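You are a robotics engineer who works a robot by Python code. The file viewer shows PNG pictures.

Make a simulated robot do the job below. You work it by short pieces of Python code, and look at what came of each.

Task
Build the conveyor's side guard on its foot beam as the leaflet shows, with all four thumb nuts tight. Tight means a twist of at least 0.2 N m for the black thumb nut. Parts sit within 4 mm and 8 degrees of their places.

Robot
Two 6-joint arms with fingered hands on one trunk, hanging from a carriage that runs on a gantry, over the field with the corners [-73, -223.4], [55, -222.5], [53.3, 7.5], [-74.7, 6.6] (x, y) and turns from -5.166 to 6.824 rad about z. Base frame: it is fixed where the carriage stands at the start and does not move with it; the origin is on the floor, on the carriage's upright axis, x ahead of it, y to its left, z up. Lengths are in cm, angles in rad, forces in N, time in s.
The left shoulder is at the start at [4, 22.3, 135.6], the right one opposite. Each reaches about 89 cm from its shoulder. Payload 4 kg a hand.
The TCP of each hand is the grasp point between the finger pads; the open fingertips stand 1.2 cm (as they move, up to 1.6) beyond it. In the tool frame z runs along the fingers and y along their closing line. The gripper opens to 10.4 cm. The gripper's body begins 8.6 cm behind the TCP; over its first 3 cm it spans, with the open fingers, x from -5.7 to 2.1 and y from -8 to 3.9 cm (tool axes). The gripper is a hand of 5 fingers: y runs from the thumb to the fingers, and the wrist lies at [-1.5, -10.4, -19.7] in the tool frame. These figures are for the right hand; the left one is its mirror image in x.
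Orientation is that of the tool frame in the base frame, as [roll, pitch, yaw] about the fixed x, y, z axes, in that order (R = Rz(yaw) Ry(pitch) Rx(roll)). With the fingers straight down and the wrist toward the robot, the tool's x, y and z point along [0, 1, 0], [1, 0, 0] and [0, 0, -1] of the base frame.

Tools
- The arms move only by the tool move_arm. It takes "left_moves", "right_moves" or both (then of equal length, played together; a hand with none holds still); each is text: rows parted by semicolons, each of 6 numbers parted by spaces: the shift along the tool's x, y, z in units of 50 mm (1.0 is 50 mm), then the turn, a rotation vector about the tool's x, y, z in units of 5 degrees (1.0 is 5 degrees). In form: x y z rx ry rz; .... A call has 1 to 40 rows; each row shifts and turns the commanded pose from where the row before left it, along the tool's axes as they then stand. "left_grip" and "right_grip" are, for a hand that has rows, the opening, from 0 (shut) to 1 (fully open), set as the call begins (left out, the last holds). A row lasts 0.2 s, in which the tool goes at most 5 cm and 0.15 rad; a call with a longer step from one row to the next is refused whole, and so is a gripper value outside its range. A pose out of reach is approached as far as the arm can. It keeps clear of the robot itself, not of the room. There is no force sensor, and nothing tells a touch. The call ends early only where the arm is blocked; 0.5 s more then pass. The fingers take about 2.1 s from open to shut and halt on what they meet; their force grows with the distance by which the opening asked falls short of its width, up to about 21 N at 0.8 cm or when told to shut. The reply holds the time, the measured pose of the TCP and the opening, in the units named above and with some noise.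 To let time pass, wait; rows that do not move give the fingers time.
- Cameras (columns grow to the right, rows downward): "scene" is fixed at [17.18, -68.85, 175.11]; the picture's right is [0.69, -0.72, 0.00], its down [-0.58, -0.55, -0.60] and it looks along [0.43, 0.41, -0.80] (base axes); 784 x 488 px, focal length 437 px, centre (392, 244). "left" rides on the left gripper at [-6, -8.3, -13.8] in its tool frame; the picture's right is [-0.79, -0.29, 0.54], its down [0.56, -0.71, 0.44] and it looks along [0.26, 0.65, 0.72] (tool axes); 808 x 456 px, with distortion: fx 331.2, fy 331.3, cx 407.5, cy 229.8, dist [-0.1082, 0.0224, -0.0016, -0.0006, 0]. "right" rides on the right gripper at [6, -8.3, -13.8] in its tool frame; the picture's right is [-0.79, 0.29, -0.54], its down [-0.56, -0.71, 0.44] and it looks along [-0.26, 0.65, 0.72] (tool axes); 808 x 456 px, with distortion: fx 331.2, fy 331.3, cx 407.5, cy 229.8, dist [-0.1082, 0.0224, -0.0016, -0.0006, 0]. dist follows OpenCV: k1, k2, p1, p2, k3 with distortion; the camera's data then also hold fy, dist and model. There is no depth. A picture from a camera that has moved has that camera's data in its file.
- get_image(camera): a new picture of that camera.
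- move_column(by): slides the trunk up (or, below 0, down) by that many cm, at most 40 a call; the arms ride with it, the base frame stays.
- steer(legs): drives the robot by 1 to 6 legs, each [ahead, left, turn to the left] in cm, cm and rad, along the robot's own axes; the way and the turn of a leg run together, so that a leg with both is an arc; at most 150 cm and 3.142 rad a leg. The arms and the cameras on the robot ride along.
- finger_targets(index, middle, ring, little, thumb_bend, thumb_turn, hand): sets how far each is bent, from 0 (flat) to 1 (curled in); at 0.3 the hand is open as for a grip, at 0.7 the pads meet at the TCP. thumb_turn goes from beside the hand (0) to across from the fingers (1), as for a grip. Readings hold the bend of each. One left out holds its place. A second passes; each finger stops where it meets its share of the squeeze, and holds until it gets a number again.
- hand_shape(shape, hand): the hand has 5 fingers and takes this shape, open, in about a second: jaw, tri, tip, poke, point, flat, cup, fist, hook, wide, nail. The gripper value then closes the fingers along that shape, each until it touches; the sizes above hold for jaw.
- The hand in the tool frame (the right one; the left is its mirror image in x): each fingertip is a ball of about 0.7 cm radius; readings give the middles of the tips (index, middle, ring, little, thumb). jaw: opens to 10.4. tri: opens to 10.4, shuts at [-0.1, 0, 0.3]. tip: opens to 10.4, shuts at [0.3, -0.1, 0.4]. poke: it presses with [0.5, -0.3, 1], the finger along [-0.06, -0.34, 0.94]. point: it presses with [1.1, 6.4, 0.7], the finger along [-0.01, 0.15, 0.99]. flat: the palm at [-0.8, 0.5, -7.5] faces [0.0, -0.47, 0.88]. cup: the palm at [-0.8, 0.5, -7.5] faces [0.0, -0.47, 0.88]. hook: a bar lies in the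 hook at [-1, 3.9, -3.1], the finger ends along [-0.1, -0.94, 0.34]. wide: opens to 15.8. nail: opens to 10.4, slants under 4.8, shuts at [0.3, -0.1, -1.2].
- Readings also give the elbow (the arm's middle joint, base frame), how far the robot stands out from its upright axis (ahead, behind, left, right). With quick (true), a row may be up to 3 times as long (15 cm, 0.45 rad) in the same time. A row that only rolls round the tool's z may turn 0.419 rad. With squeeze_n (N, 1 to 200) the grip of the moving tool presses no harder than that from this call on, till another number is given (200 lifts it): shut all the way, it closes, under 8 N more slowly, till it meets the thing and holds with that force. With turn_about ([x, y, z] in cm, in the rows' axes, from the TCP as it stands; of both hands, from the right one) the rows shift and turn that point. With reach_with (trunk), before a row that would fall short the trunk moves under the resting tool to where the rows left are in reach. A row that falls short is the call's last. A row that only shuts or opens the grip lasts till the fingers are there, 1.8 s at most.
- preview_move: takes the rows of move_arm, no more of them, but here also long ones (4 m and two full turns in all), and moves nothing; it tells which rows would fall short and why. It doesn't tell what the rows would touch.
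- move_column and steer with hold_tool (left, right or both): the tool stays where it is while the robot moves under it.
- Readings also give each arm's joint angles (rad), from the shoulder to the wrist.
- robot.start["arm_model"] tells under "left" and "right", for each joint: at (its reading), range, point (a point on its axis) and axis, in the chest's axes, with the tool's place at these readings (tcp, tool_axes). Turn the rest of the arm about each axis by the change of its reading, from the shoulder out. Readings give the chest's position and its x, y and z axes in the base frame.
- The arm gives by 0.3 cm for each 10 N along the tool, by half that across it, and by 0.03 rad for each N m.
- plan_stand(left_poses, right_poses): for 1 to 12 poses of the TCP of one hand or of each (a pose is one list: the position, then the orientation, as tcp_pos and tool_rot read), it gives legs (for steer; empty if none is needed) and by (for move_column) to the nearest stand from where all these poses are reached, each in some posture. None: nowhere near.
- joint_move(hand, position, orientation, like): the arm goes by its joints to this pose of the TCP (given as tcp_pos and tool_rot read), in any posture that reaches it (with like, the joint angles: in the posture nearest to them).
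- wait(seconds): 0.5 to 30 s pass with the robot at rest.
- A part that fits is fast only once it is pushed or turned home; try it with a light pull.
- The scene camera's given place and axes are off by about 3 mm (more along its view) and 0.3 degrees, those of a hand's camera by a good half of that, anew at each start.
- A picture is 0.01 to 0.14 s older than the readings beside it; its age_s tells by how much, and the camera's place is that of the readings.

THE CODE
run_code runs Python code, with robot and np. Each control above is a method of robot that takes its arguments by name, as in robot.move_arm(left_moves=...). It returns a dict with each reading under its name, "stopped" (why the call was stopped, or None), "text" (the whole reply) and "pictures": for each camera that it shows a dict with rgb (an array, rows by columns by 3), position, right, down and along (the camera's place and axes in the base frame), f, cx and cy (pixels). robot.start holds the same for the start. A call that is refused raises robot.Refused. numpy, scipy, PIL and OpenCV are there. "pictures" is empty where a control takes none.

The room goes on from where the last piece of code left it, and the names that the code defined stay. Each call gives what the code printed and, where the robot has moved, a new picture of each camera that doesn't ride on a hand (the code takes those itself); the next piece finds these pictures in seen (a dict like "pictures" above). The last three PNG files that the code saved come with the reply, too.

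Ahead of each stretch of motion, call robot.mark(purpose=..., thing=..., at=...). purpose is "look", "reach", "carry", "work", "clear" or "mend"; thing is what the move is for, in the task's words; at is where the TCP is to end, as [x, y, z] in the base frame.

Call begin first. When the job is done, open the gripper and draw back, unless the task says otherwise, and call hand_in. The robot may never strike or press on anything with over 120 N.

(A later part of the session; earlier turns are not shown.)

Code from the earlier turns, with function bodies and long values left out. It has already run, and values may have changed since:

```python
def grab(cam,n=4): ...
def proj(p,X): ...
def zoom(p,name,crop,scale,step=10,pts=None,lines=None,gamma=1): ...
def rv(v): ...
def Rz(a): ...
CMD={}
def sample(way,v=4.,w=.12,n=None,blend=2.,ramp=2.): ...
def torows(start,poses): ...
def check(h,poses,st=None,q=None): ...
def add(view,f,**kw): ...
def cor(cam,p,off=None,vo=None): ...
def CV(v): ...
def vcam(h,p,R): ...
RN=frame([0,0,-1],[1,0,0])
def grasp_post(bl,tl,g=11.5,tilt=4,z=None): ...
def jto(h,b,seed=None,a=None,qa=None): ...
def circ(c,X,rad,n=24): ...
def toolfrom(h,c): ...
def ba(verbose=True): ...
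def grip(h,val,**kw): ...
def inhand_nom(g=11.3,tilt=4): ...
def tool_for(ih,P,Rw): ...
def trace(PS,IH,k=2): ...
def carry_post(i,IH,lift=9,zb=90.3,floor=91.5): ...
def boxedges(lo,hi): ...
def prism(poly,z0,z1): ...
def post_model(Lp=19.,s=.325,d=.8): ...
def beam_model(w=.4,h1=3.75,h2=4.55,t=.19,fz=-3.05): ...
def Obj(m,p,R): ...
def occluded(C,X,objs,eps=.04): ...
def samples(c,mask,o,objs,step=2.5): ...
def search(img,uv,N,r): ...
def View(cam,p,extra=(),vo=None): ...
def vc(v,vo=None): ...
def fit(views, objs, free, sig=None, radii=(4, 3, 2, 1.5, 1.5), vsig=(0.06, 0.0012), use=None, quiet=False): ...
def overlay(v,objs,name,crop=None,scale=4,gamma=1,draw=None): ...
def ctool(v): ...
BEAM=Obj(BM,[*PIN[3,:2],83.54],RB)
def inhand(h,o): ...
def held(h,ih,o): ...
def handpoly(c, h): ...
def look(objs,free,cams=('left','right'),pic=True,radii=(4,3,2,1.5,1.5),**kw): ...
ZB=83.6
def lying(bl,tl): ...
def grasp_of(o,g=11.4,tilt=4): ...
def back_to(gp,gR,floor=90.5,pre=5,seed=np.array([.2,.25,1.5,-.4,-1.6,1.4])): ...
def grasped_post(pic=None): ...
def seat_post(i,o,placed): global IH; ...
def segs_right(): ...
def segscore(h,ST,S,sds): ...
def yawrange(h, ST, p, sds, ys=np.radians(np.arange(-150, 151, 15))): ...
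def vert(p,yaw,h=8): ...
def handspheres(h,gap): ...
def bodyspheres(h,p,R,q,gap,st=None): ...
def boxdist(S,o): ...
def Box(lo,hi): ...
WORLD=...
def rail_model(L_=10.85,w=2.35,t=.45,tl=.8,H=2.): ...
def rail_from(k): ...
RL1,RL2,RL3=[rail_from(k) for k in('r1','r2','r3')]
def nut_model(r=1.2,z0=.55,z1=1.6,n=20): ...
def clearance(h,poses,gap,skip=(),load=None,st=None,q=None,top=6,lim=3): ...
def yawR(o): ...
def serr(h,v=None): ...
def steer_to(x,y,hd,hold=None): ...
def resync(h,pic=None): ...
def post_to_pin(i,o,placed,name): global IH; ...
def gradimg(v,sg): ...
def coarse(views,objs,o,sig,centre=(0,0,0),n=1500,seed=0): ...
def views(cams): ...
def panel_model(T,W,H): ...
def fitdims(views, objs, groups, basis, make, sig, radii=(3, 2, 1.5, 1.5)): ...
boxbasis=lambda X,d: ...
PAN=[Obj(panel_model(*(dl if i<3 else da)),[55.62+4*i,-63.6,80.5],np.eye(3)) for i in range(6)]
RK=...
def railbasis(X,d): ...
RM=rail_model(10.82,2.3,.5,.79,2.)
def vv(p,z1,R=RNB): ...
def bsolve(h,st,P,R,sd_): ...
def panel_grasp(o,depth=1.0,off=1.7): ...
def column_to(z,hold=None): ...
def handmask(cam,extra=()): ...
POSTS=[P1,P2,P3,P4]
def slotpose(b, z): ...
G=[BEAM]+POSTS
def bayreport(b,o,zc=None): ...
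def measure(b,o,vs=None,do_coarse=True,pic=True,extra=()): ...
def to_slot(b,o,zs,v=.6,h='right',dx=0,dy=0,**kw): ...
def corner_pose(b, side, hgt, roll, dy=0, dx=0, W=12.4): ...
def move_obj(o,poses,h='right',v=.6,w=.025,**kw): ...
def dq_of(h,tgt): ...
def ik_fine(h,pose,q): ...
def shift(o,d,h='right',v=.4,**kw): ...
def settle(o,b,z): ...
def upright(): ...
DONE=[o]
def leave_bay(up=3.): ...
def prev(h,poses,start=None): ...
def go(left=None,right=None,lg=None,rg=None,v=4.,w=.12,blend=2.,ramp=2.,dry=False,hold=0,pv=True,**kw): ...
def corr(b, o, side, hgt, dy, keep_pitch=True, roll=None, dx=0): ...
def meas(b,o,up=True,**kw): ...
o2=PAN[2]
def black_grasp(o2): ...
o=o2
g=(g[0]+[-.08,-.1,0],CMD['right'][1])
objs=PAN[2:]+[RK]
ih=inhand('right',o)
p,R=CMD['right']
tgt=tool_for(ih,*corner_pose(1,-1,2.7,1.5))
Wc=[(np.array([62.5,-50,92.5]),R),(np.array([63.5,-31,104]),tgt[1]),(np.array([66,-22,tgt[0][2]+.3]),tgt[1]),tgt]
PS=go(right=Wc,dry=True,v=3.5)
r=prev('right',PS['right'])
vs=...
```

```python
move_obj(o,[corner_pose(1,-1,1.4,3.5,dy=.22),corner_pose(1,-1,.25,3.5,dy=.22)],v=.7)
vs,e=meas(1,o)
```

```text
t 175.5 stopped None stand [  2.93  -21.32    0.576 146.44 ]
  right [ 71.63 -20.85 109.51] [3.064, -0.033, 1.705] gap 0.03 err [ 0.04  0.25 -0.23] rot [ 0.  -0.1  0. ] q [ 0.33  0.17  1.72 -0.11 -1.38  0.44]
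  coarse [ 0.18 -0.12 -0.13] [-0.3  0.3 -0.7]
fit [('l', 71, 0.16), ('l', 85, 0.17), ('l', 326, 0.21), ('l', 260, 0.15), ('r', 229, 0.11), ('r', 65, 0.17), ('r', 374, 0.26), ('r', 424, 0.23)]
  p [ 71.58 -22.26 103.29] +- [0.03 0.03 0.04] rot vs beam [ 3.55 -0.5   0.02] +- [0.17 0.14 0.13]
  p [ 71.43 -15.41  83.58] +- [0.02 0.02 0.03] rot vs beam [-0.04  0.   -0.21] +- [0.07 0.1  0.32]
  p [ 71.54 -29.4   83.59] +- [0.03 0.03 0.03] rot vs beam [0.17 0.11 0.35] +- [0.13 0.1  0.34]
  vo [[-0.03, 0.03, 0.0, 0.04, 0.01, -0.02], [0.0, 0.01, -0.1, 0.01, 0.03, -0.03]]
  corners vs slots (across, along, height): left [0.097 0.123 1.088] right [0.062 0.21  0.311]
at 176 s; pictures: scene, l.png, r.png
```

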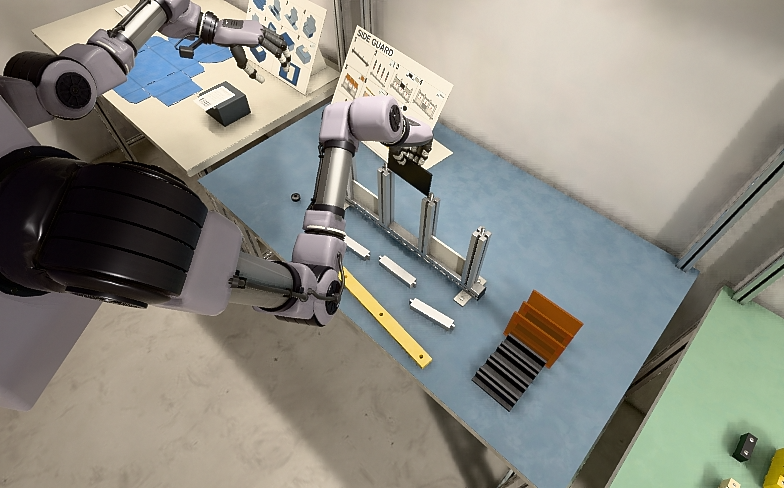

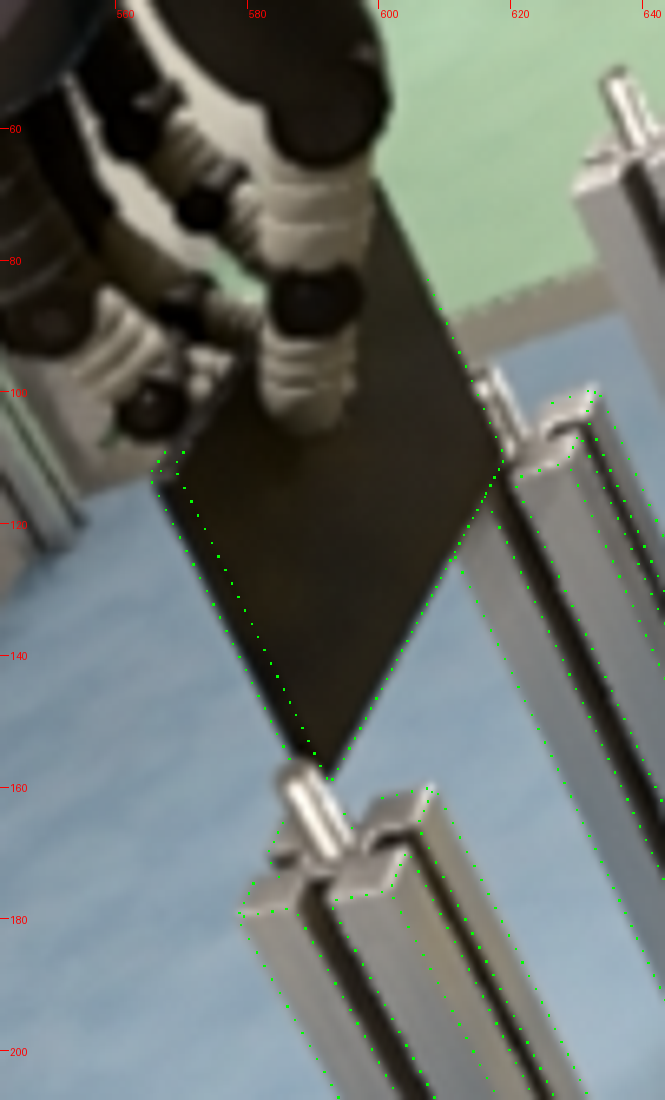

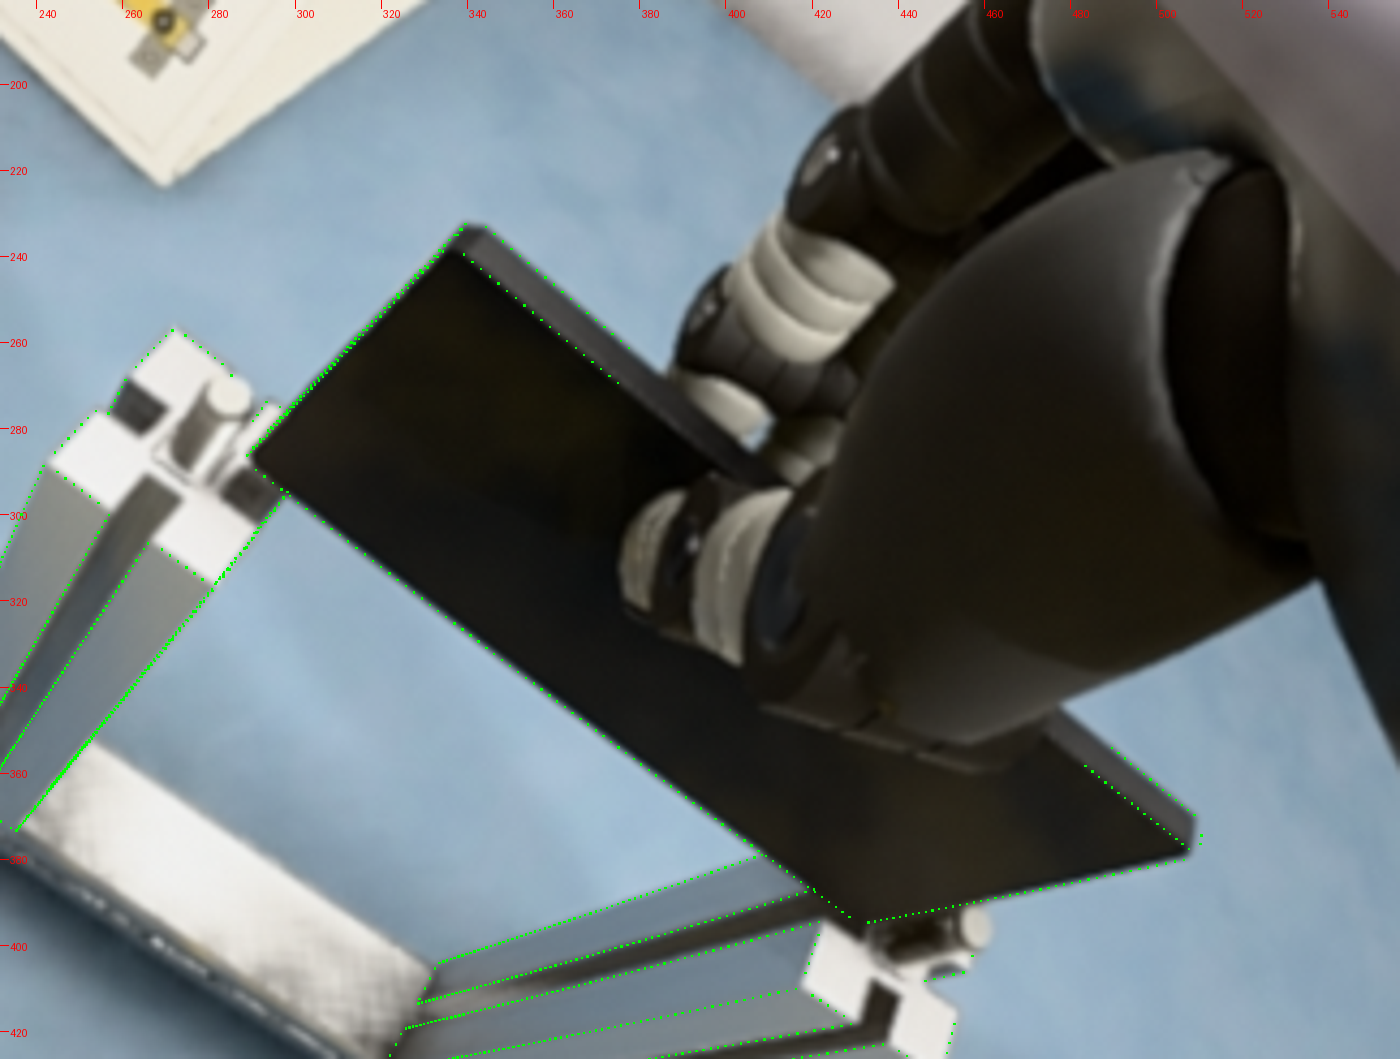

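```python
shift(o,np.array([-.06,0,-.22]))
vs,e=meas(1,o,do_coarse=False,pic=False)
if abs(e[1,0])<.06 and e[1,2]>-.05:
    p,R=CMD['right'];ih=inhand('right',o);dz=e[0,2]-.17
    go(right=[(p+[0,0,-.35],R),(p+[0,-e[1,1]-.03,-dz],R)],v=.3,blend=.1);held('right',ih,o)
    vs,e=meas(1,o,do_coarse=False)
```

```text
dq mrad [-4.  -1.3 -1.7 -1.6  5.5  1.1]
t 176.2 stopped None stand [  2.93  -21.33    0.576 146.44 ]
  right [ 71.55 -20.95 109.41] [3.064, -0.033, 1.705] gap 0.03 err [ 0.02  0.15 -0.11] rot [ 0.  -0.1  0. ] q [ 0.33  0.17  1.72 -0.11 -1.37  0.44]
fit [('l', 70, 0.16), ('l', 84, 0.17), ('l', 324, 0.22), ('l', 260, 0.15), ('r', 230, 0.12), ('r', 66, 0.15), ('r', 430, 0.22), ('r', 420, 0.23)]
  p [ 71.52 -22.33 103.13] +- [0.03 0.03 0.04] rot vs beam [ 3.56 -0.41 -0.03] +- [0.17 0.14 0.13]
  p [ 71.43 -15.41  83.58] +- [0.02 0.02 0.03] rot vs beam [-0.01  0.05 -0.29] +- [0.07 0.1  0.28]
  p [ 71.54 -29.4   83.59] +- [0.03 0.03 0.03] rot vs beam [0.19 0.16 0.42] +- [0.13 0.1  0.34]
  vo [[-0.05, 0.03, -0.0, 0.03, 0.01, -0.01], [0.05, 0.03, -0.01, -0.02, -0.05, 0.02]]
  corners vs slots (across, along, height): left [0.033 0.066 0.925] right [-0.01   0.149  0.144]
t 177.5 stopped None stand [  2.94  -21.32    0.576 146.44 ]
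  right [ 71.58 -21.02 108.63] [3.064, -0.033, 1.705] gap 0.0 err [ 0.05  0.26 -0.14] rot [ 0.  -0.1  0. ] q [ 0.32  0.18  1.7  -0.1  -1.35  0.45]
fit [('l', 73, 0.25), ('l', 85, 0.15), ('l', 326, 0.21), ('l', 259, 0.15), ('r', 229, 0.19), ('r', 67, 0.24), ('r', 477, 0.18), ('r', 430, 0.22)]
  p [ 71.55 -22.45 102.35] +- [0.03 0.03 0.04] rot vs beam [ 4.35 -0.13  0.47] +- [0.18 0.14 0.14]
  p [ 71.43 -15.39  83.58] +- [0.02 0.02 0.03] rot vs beam [ 0.01 -0.03  0.2 ] +- [0.07 0.09 0.25]
  p [ 71.53 -29.4   83.59] +- [0.03 0.03 0.03] rot vs beam [0.15 0.06 0.4 ] +- [0.13 0.1  0.32]
  vo [[-0.02, 0.03, -0.0, 0.02, 0.0, -0.04], [0.07, -0.1, -0.14, -0.05, 0.03, -0.02]]
  corners vs slots (across, along, height): left [ 0.025 -0.076  0.247] right [ 0.104  0.017 -0.709]
at 178 s; pictures: scene, l.png, r.png
```

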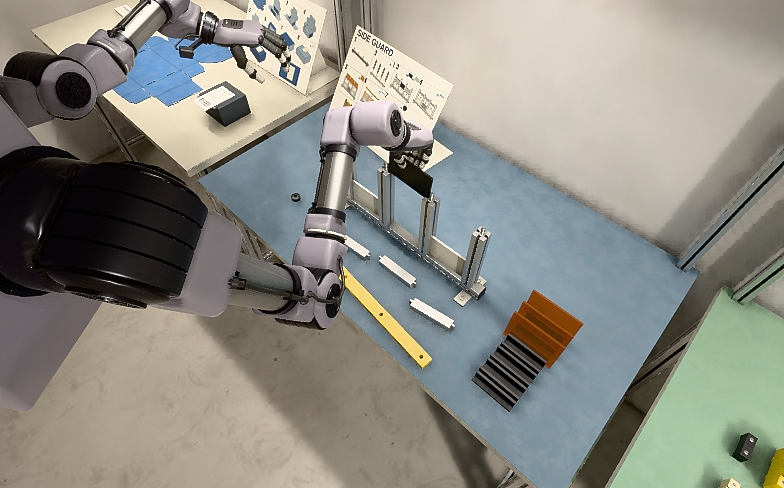

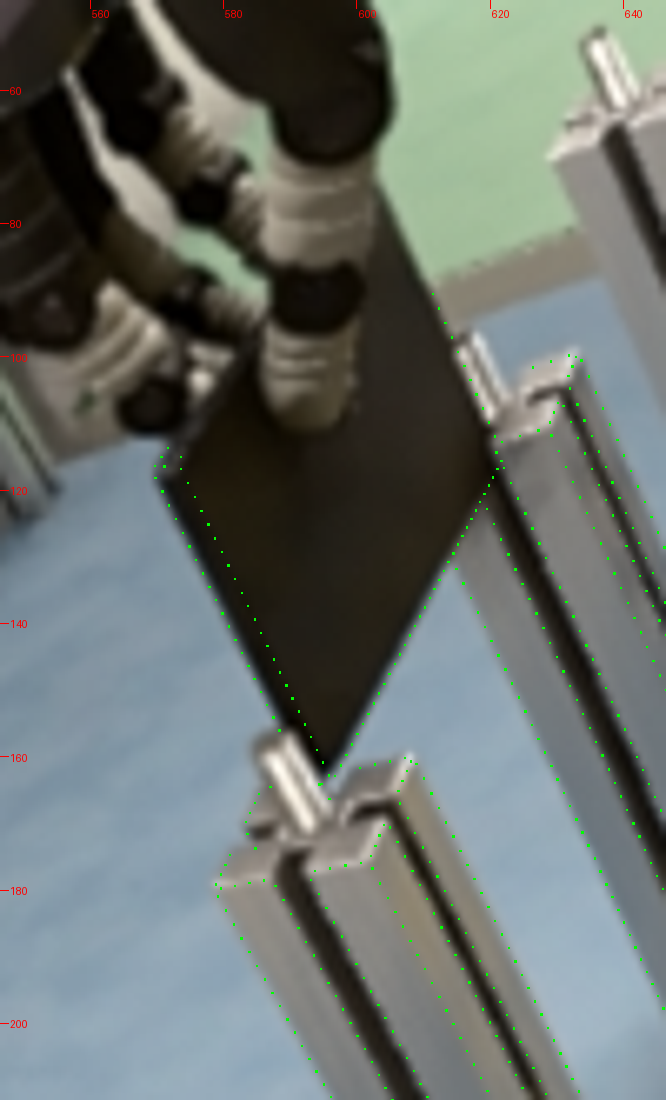

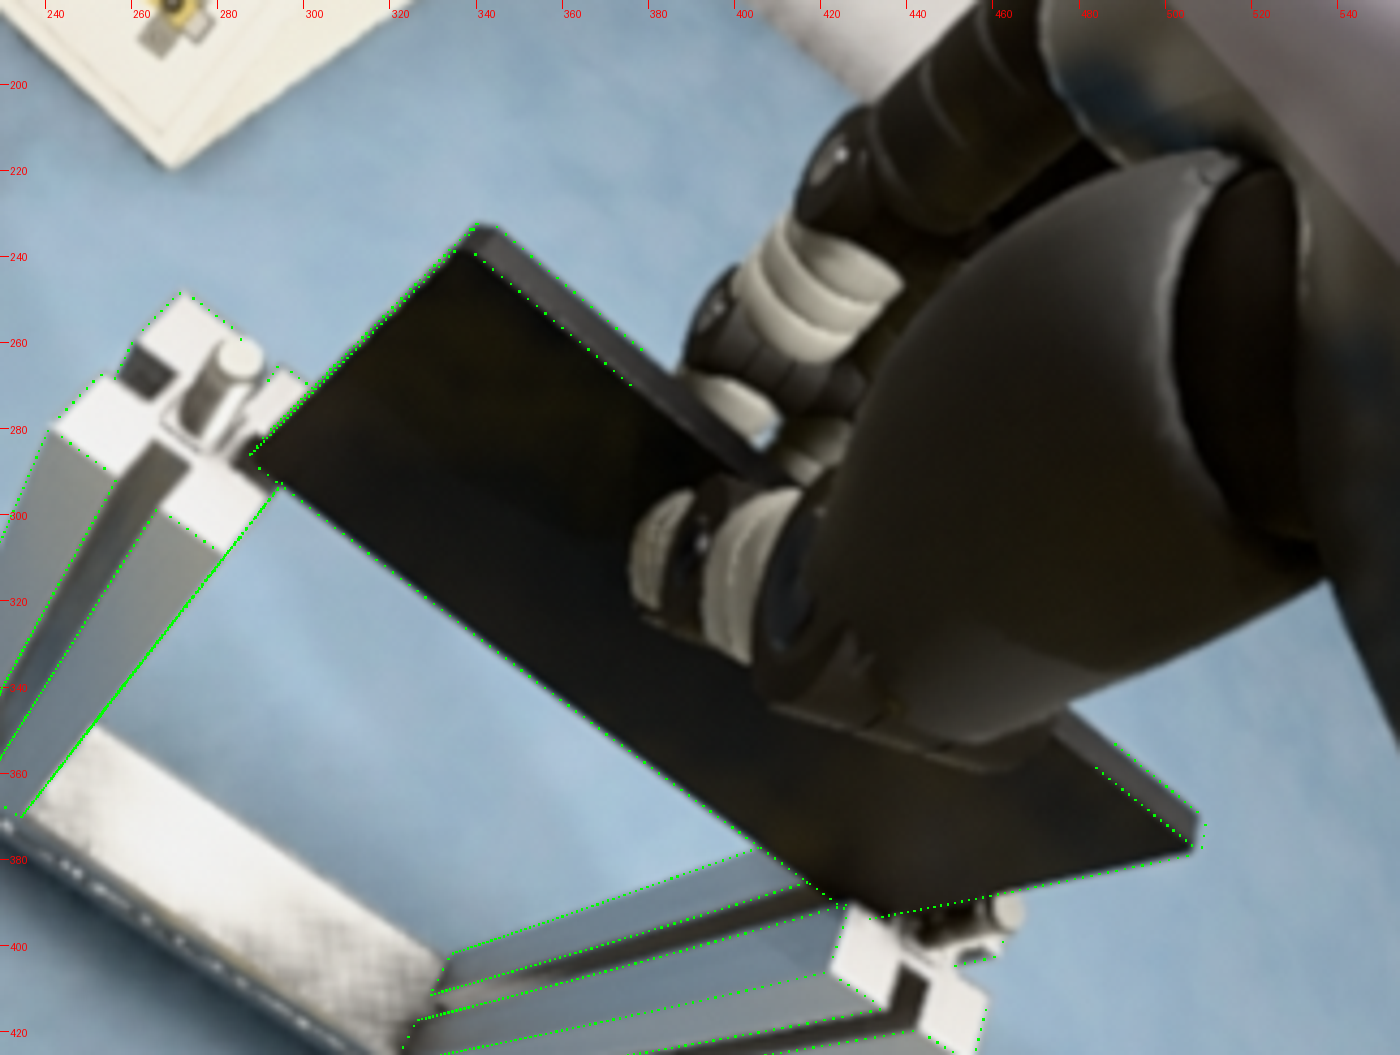

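```python
ih0=inhand('right',o)
shift(o,np.array([-.01,-.05,-.65]),v=.3)
vs,e=meas(1,o,do_coarse=False,pic=False)
if e[0,2]<-.2:
    upright();c,Rb=slotpose(1,102.6)
    move_obj(o,[(np.r_[c[:2],100.9],Rb@rv([np.radians(.5),0,0])),(np.r_[c[:2],99.5],Rb@rv([np.radians(.3),0,0]))],v=.6)
    vs,e=meas(1,o,do_coarse=False)
    upright();ih=inhand('right',o)
    PS=go(right=[tool_for(ih,np.r_[c[:2],z],Rb) for z in (98,ZB)],dry=True,v=1.4);clearance('right',PS['right'],0)
```

```text
dq mrad [ -8.1  -0.7 -11.   -1.6  18.7   3.3]
t 178.8 stopped None stand [  2.93  -21.32    0.576 146.44 ]
  right [ 71.61 -21.21 107.89] [3.064, -0.033, 1.705] gap 0.0 err [ 0.09  0.12 -0.23] rot [ 0.  -0.1  0. ] q [ 0.31  0.17  1.7  -0.1  -1.33  0.45]
fit [('l', 62, 0.17), ('l', 85, 0.14), ('l', 324, 0.22), ('l', 255, 0.15), ('r', 227, 0.17), ('r', 69, 0.18), ('r', 478, 0.2), ('r', 435, 0.2)]
  p [ 71.5  -22.51 101.7 ] +- [0.03 0.03 0.04] rot vs beam [ 4.1  -0.16  0.38] +- [0.19 0.14 0.14]
  p [ 71.42 -15.38  83.58] +- [0.02 0.02 0.03] rot vs beam [-0.04 -0.04  0.42] +- [0.07 0.09 0.25]
  p [ 71.53 -29.41  83.59] +- [0.02 0.03 0.03] rot vs beam [0.57 0.08 0.32] +- [0.13 0.1  0.32]
  vo [[-0.03, 0.03, 0.0, 0.01, 0.0, -0.03], [0.08, -0.03, -0.02, -0.04, -0.04, -0.01]]
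  corners vs slots (across, along, height): left [-0.008 -0.162 -0.438] right [ 0.04   0.094 -1.344]
t 180.5 stopped None stand [  2.93  -21.33    0.576 146.44 ]
  right [ 71.57 -20.76 105.74] [3.078, 0.031, 1.702] gap 0.0 err [ 0.05  0.05 -0.08] rot [0.1 0.  0.2] q [ 0.32  0.12  1.61 -0.2  -1.29  0.42]
fit [('l', 43, 0.26), ('l', 85, 0.16), ('l', 323, 0.24), ('l', 246, 0.15), ('r', 184, 0.08), ('r', 75, 0.19), ('r', 338, 0.33), ('r', 443, 0.24)]
  p [ 71.58 -22.45  99.41] +- [0.03 0.04 0.05] rot vs beam [0.29 0.47 0.17] +- [0.3  0.16 0.23]
  p [ 71.42 -15.4   83.58] +- [0.02 0.02 0.03] rot vs beam [ 0.08  0.05 -0.15] +- [0.07 0.09 0.36]
  p [ 71.54 -29.4   83.59] +- [0.02 0.03 0.03] rot vs beam [0.21 0.14 0.37] +- [0.15 0.1  0.3 ]
  vo [[-0.04, 0.02, -0.01, 0.03, 0.01, -0.02], [0.03, -0.04, -0.02, -0.03, -0.03, -0.05]]
  corners vs slots (across, along, height): left [ 0.077 -0.029 -3.139] right [ 0.081  0.013 -3.22 ]
right n 14 margin 0.49 smin 0.33 dq 0.05 q [ 0.29  0.09  1.12 -0.34 -0.79  0.6 ]
  preview: every row is in reach
right fingertips at the last pose, as now bent (base frame): [[72.2, -20.0, 89.5], [72.2, -21.6, 89.5], [72.3, -23.2, 90.0], [72.1, -24.9, 91.2], [70.8, -20.8, 89.6]]
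  clearance: [('post2', 'finger', 1.0, 9), ('post2', 'palm', 1.1, 10), ('post2', 'tip', 1.7, 6), ('post3', 'palm', 1.9, 11), ('post3', 'finger', 2.0, 9), ('post3', 'tip', 2.1, 5)]
at 181 s; pictures: scene, l.png, r.png
```

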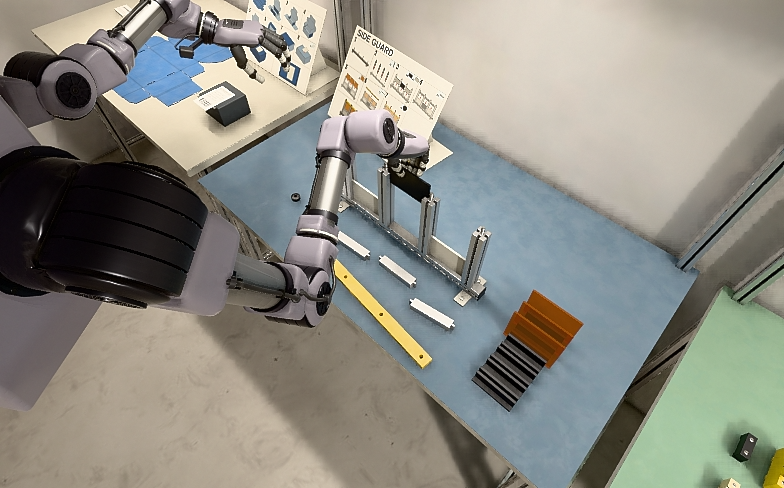

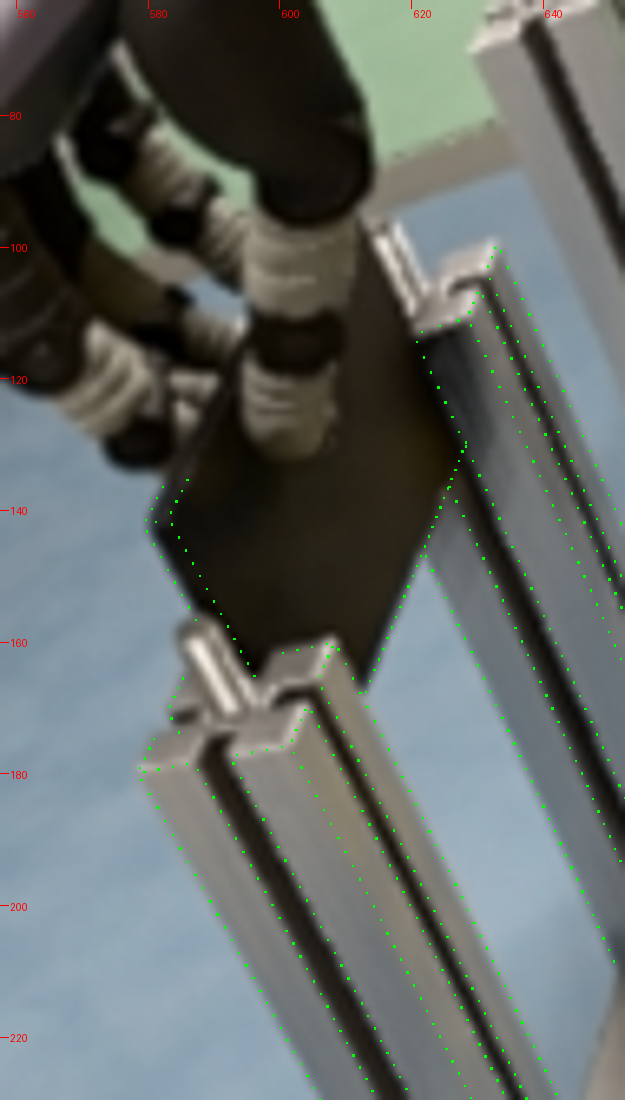

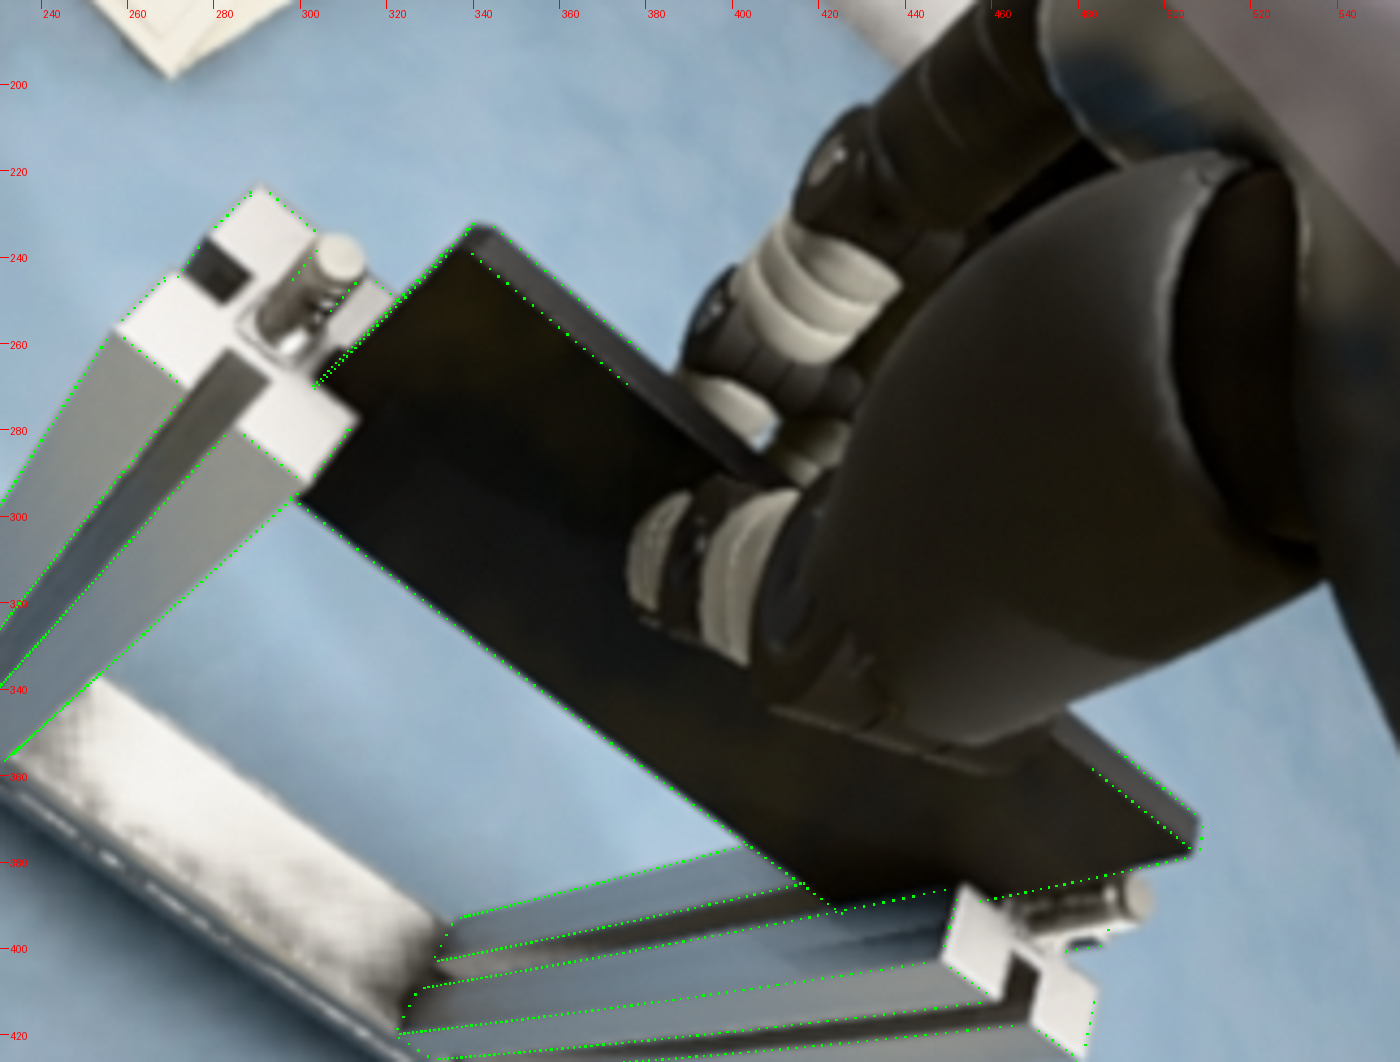

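```python
move_obj(o,[(np.r_[c[:2],98.],Rb),(np.r_[c[:2],ZB+.0],Rb)],v=1.4)
pr=grab('right',3);zoom(pr,'r.png',(200,150,600,456),3.5,20,gamma=.7,pts=proj(cor('right',pr),[np.r_[c[:2],z]+Rb@[-.25,y,0] for y in(-5.5,0,5.5) for z in(ZB,ZB+7.02)]))
print(RM['B'],RL1['p'],RL2['p'],RL3['p'])
```

```text
t 183.8 stopped None stand [  2.94  -21.33    0.576 146.44 ]
  right [ 71.63 -20.7   89.81] [3.072, 0.04, 1.704] gap 0.0 err [ 0.27  0.05 -0.2 ] rot [-0.1  0.1  0.5] q [ 0.29  0.09  1.11 -0.33 -0.78  0.59]
[([-1.15, -5.41, 0], [1.15, 5.41, 2.0]), ([-0.25, -6.2, 0], [0.25, 6.2, 2.0])] [ 62.682 -27.705  79.986] [ 59.474 -42.009  79.992] [ 60.3   -13.3    79.957]
at 184 s; pictures: scene, r.png
```

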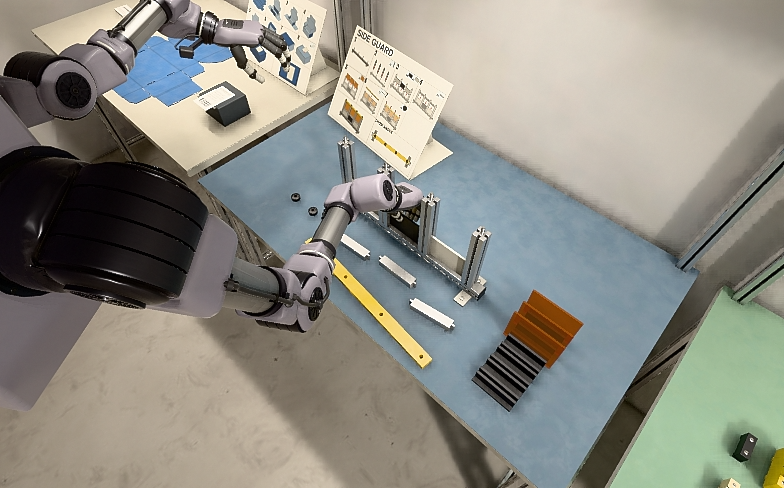

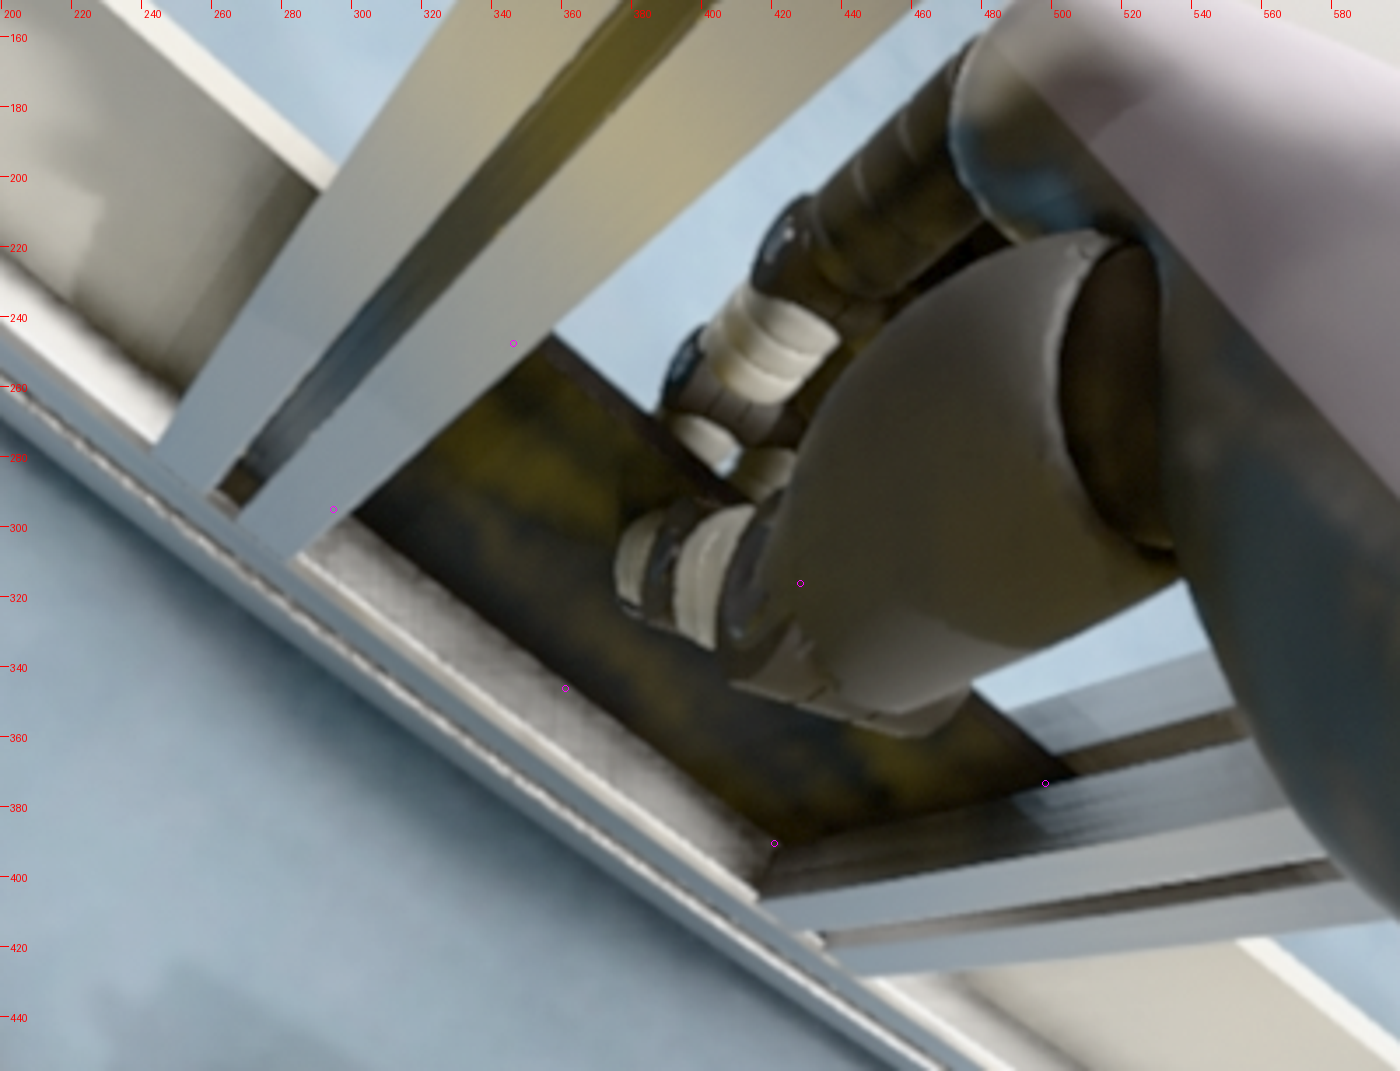

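```python
upright();settle(o,1,ZB);DONE.append(o);WORLD['low2']=o
def rail_grasp(o,off=1.7,z=81.45,yaw=0):
    Ry=Rz(np.arctan2(o['R'][1,0],o['R'][0,0]));p=o['p']+Ry@[0,off,0];p[2]=z;return p,Rz(np.radians(yaw))@Ry@RN
o=RL1;g=rail_grasp(o)
p,R=CMD['right']
W=[(p+[0,0,2.8],R),(p+[-7.5,-.5,3.6],R),(g[0]+[0,0,8],g[1]),(g[0]+[0,0,3.4],g[1])]
PS=go(right=W,dry=True,v=3.);clearance('right',PS['right'],4.5)
r=prev('right',PS['right'])
if 'every row is in reach' in r['text']:
    robot.mark(purpose='clear',thing='black panel',at=(p+[-7.5,-.5,3.6]).tolist())
    grip('right',.22)
    robot.mark(purpose='reach',thing='first rail',at=g[0].tolist())
    go(right=W,v=3.,rg=.43)
    vs=views(('right','left'));objs=G+DONE+[RL1,RL2,RL3]
    fit(vs,objs,[RL1,RL3],use=[RL1,RL3,BEAM]+POSTS,sig=[.3,.3,.03,.003,.003,.05],radii=(3,2,1.5,1.5));overlay(vs[0],objs,'r.png',draw=[RL1,RL3]);overlay(vs[1],objs,'l.png',draw=[RL1,RL3])
```

```text
right n 9 margin 0.43 smin 0.34 dq 0.13 q [ 0.03  0.09  1.3  -0.34 -0.8   0.74]
  preview: every row is in reach
right fingertips at the last pose, as now bent (base frame): [[63.4, -25.3, 84.3], [63.4, -26.9, 84.3], [63.3, -28.5, 84.7], [63.1, -30.2, 85.9], [62.1, -26.0, 84.5]]
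  clearance: [('post2', 'finger', 1.0, 0), ('post2', 'palm', 1.1, 0), ('post2', 'tip', 1.5, 1), ('post3', 'finger', 1.6, 2), ('low2', 'tip', 1.7, 2), ('post3', 'tip', 1.7, 2)]
  preview: every row is in reach
right fingertips at the last pose, as now bent (base frame): [[63.4, -25.3, 84.3], [63.4, -26.9, 84.3], [63.3, -28.5, 84.7], [63.1, -30.2, 85.9], [62.1, -26.0, 84.5]]
t 185.3 stopped None stand [  2.94  -21.33    0.576 146.44 ]
  right [ 71.63 -20.7   89.81] [3.072, 0.04, 1.704] gap 2.12 err [ 0.27  0.05 -0.2 ] rot [-0.1  0.1  0.5] q [ 0.29  0.09  1.11 -0.33 -0.78  0.59]
  tips [[0.65, 1.92, 0.33], [-1.05, 1.88, 0.47], [-2.74, 2.01, 0.01], [-4.61, 1.95, -1.27], [0.02, -2.03, 0.37]] bend [0.61, 0.61, 0.62, 0.61, 0.62, 1.0]
t 187.6 stopped None stand [  2.94  -21.33    0.576 146.44 ]
  right [ 62.88 -25.96  84.66] [3.138, 0.007, 1.603] gap 4.12 err [ 0.24  0.05 -0.19] rot [-0.4 -0.2  0.3] q [ 0.03  0.09  1.29 -0.34 -0.79  0.74]
fit [('r', 156, 0.45), ('r', 294, 0.2), ('r', 57, 0.43), ('r', 252, 0.42), ('r', 321, 0.45), ('l', 63, 0.29), ('l', 113, 0.27), ('l', 68, 0.22), ('l', 367, 0.25), ('l', 302, 0.23), ('l', 236, 0.17), ('l', 135, 0.29)]
  p [ 62.68 -27.69  79.98] +- [0.03 0.02 0.03] rot vs beam [-0.   -0.06  1.08] +- [0.17 0.17 0.3 ]
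  p [ 60.3  -13.31  79.93] +- [0.01 0.01 0.02] rot vs beam [-0.05  0.06  3.9 ] +- [0.15 0.15 0.09]
  vo [[0.02, 0.01, 0.05, -0.03, 0.07, 0.03], [-0.01, 0.0, -0.03, 0.04, 0.05, -0.01]]
at 188 s; pictures: scene, r.png, l.png
```

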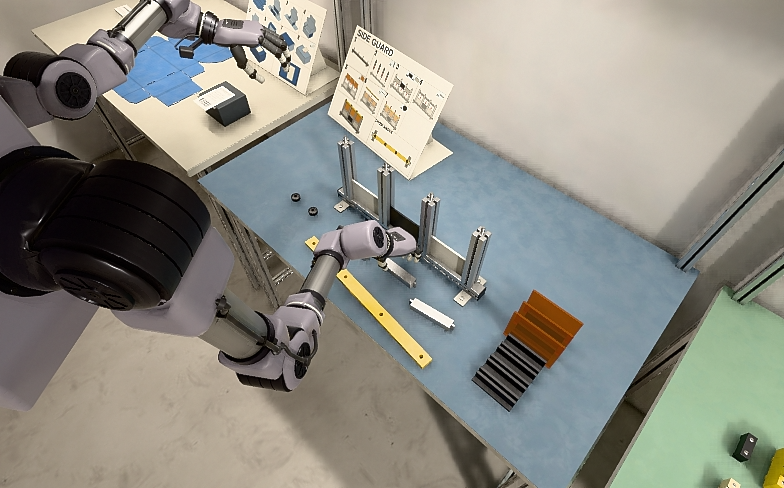

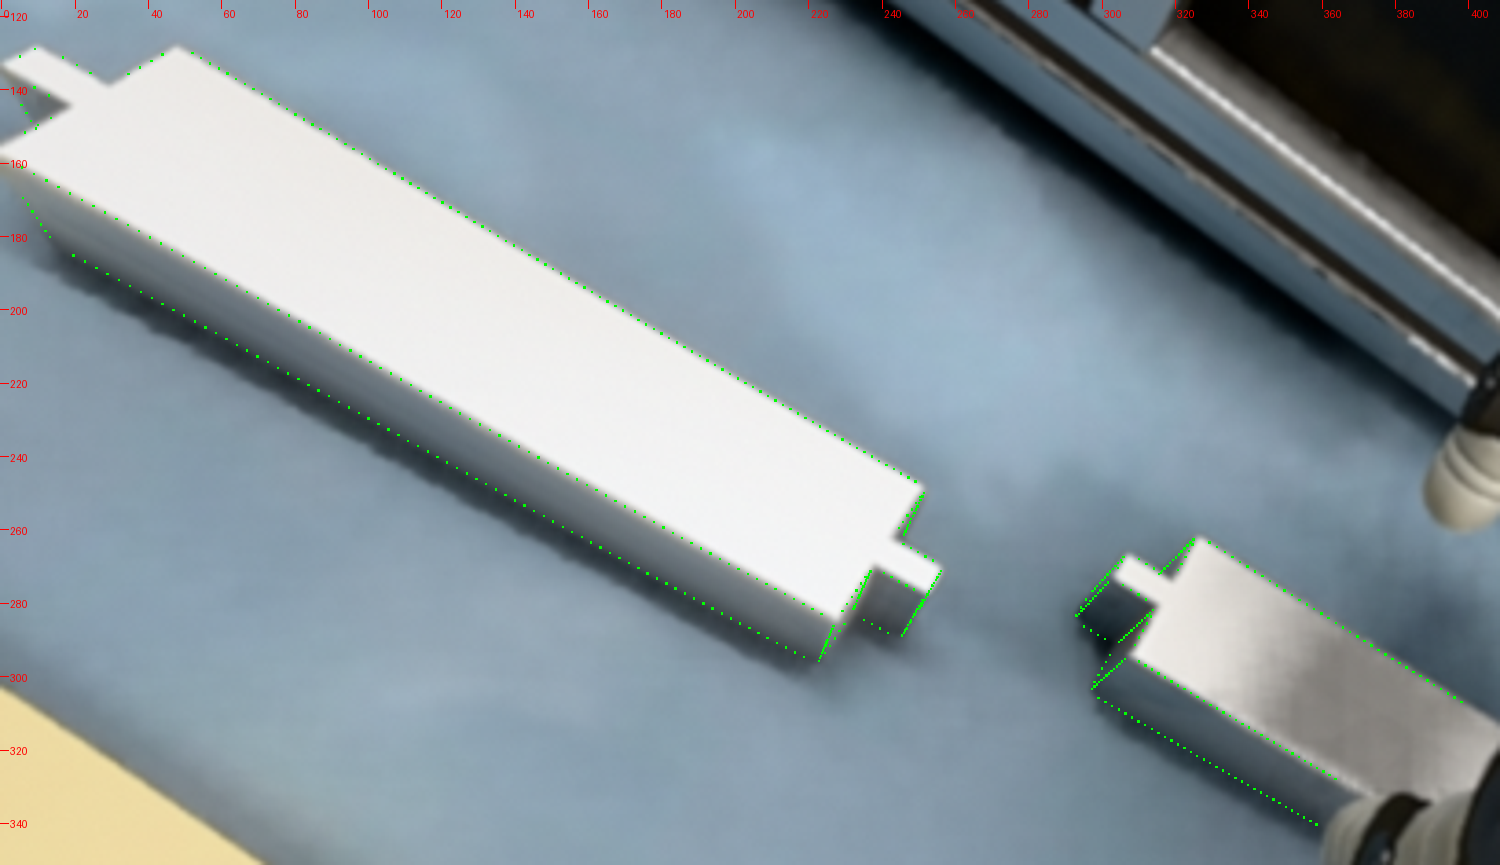

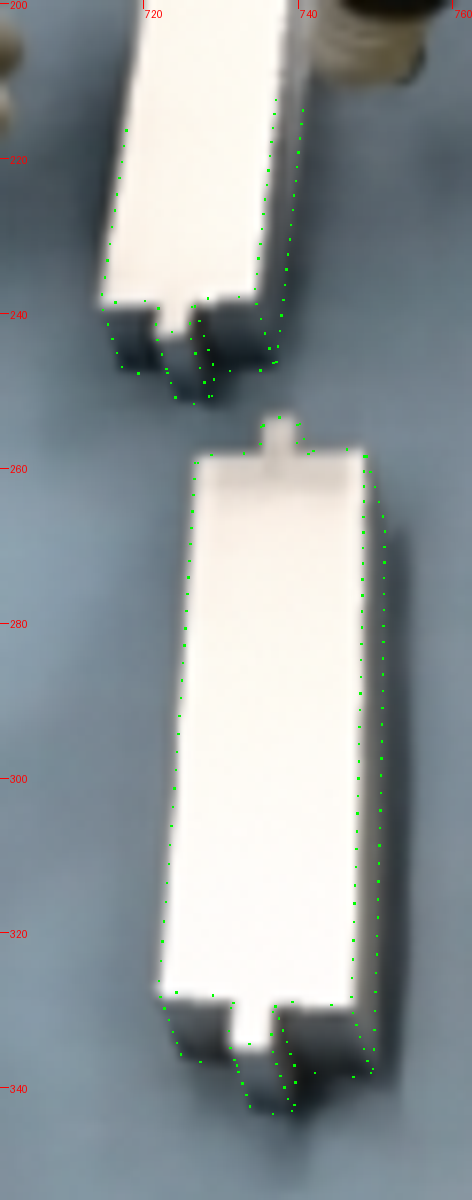

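```python
g=rail_grasp(o,z=81.55);g=(g[0]+[-.1,-.05,0],g[1]);WORLD.pop('rail1',None)
go(right=[g],v=1.3)
grip('right',0)
ih=inhand('right',o)
robot.mark(purpose='carry',thing='first rail',at=[71.5,-20.7,92.1])
p,R=CMD['right'];tgt=tool_for(ih,*corner_pose(1,-1,2.7,1.5))
Wc=[(p+[0,0,4],R),(np.array([63.5,-23.5,98]),R),(np.array([65.5,-21.5,tgt[0][2]+.5]),tgt[1]),tgt]
PS=go(right=Wc,dry=True,v=3.5);clearance('right',PS['right'],2.,load=(ih,o['m']))
vs=views(('right','left'));objs=G+DONE+[RL1,RL2,RL3]
fit(vs,objs,[RL1],use=[RL1,RL3,BEAM]+POSTS,sig=[.3,.3,.1,.03,.05,.08],radii=(3,2,1.5,1.5));overlay(vs[0],objs,'r.png',(260,200,560,440),4,draw=[RL1])
ih=inhand('right',o);print(ih)
```

```text
t 189.1 stopped None stand [  2.94  -21.33    0.576 146.44 ]
  right [ 62.68 -26.02  81.34] [3.138, 0.007, 1.603] gap 4.12 err [ 0.15  0.02 -0.21] rot [-0.4 -0.2  0.3] q [ 0.06  0.09  1.13 -0.4  -0.67  0.81]
t 190.4 stopped None stand [  2.94  -21.33    0.576 146.44 ]
  right [ 62.67 -26.03  81.33] [3.138, 0.007, 1.603] gap 1.9 err [ 0.14  0.01 -0.22] rot [-0.4 -0.2  0.3] q [ 0.06  0.09  1.13 -0.4  -0.67  0.81]
  tips [[0.7, 1.67, 0.37], [-1.1, 1.55, 0.46], [-2.68, 1.5, 0.17], [-4.59, 1.17, -1.21], [-0.03, -1.81, 0.29]] bend [0.63, 0.63, 0.64, 0.67, 0.62, 1.0]
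right n 12 margin 0.47 smin 0.30 dq 0.12 q [ 0.36  0.13  1.61 -0.19 -1.41  0.54]
  preview: every row is in reach
right fingertips at the last pose, as now bent (base frame): [[73.3, -20.0, 106.5], [73.2, -21.7, 106.5], [73.1, -23.4, 106.8], [72.8, -25.3, 108.0], [69.8, -20.7, 106.6]]
  clearance: [('table', 'load', 0.8, 0), ('post3', 'load', 0.9, 11), ('post2', 'load', 1.1, 11), ('table', 'tip', 1.2, 0), ('rail3', 'load', 2.4, 0), ('post3', 'finger', 2.8, 5)]
fit [('r', 163, 0.22), ('r', 319, 0.18), ('r', 154, 0.25), ('r', 328, 0.39), ('l', 42, 0.28), ('l', 119, 0.24), ('l', 68, 0.21), ('l', 368, 0.26), ('l', 302, 0.24), ('l', 254, 0.19), ('l', 173, 0.35)]
  p [ 62.5  -27.71  80.01] +- [0.02 0.02 0.04] rot vs beam [-0.53 -0.46 -2.17] +- [0.34 0.49 0.21]
  vo [[-0.07, 0.02, 0.01, 0.0, 0.0, 0.01], [0.0, -0.0, -0.03, 0.04, 0.06, -0.01]]
(array([-1.671, -0.073,  1.543]), array([[-0.057,  0.998,  0.01 ],
       [ 0.998,  0.057, -0.008],
       [-0.008,  0.009, -1.   ]]))
at 190 s; pictures: scene, r.png
```

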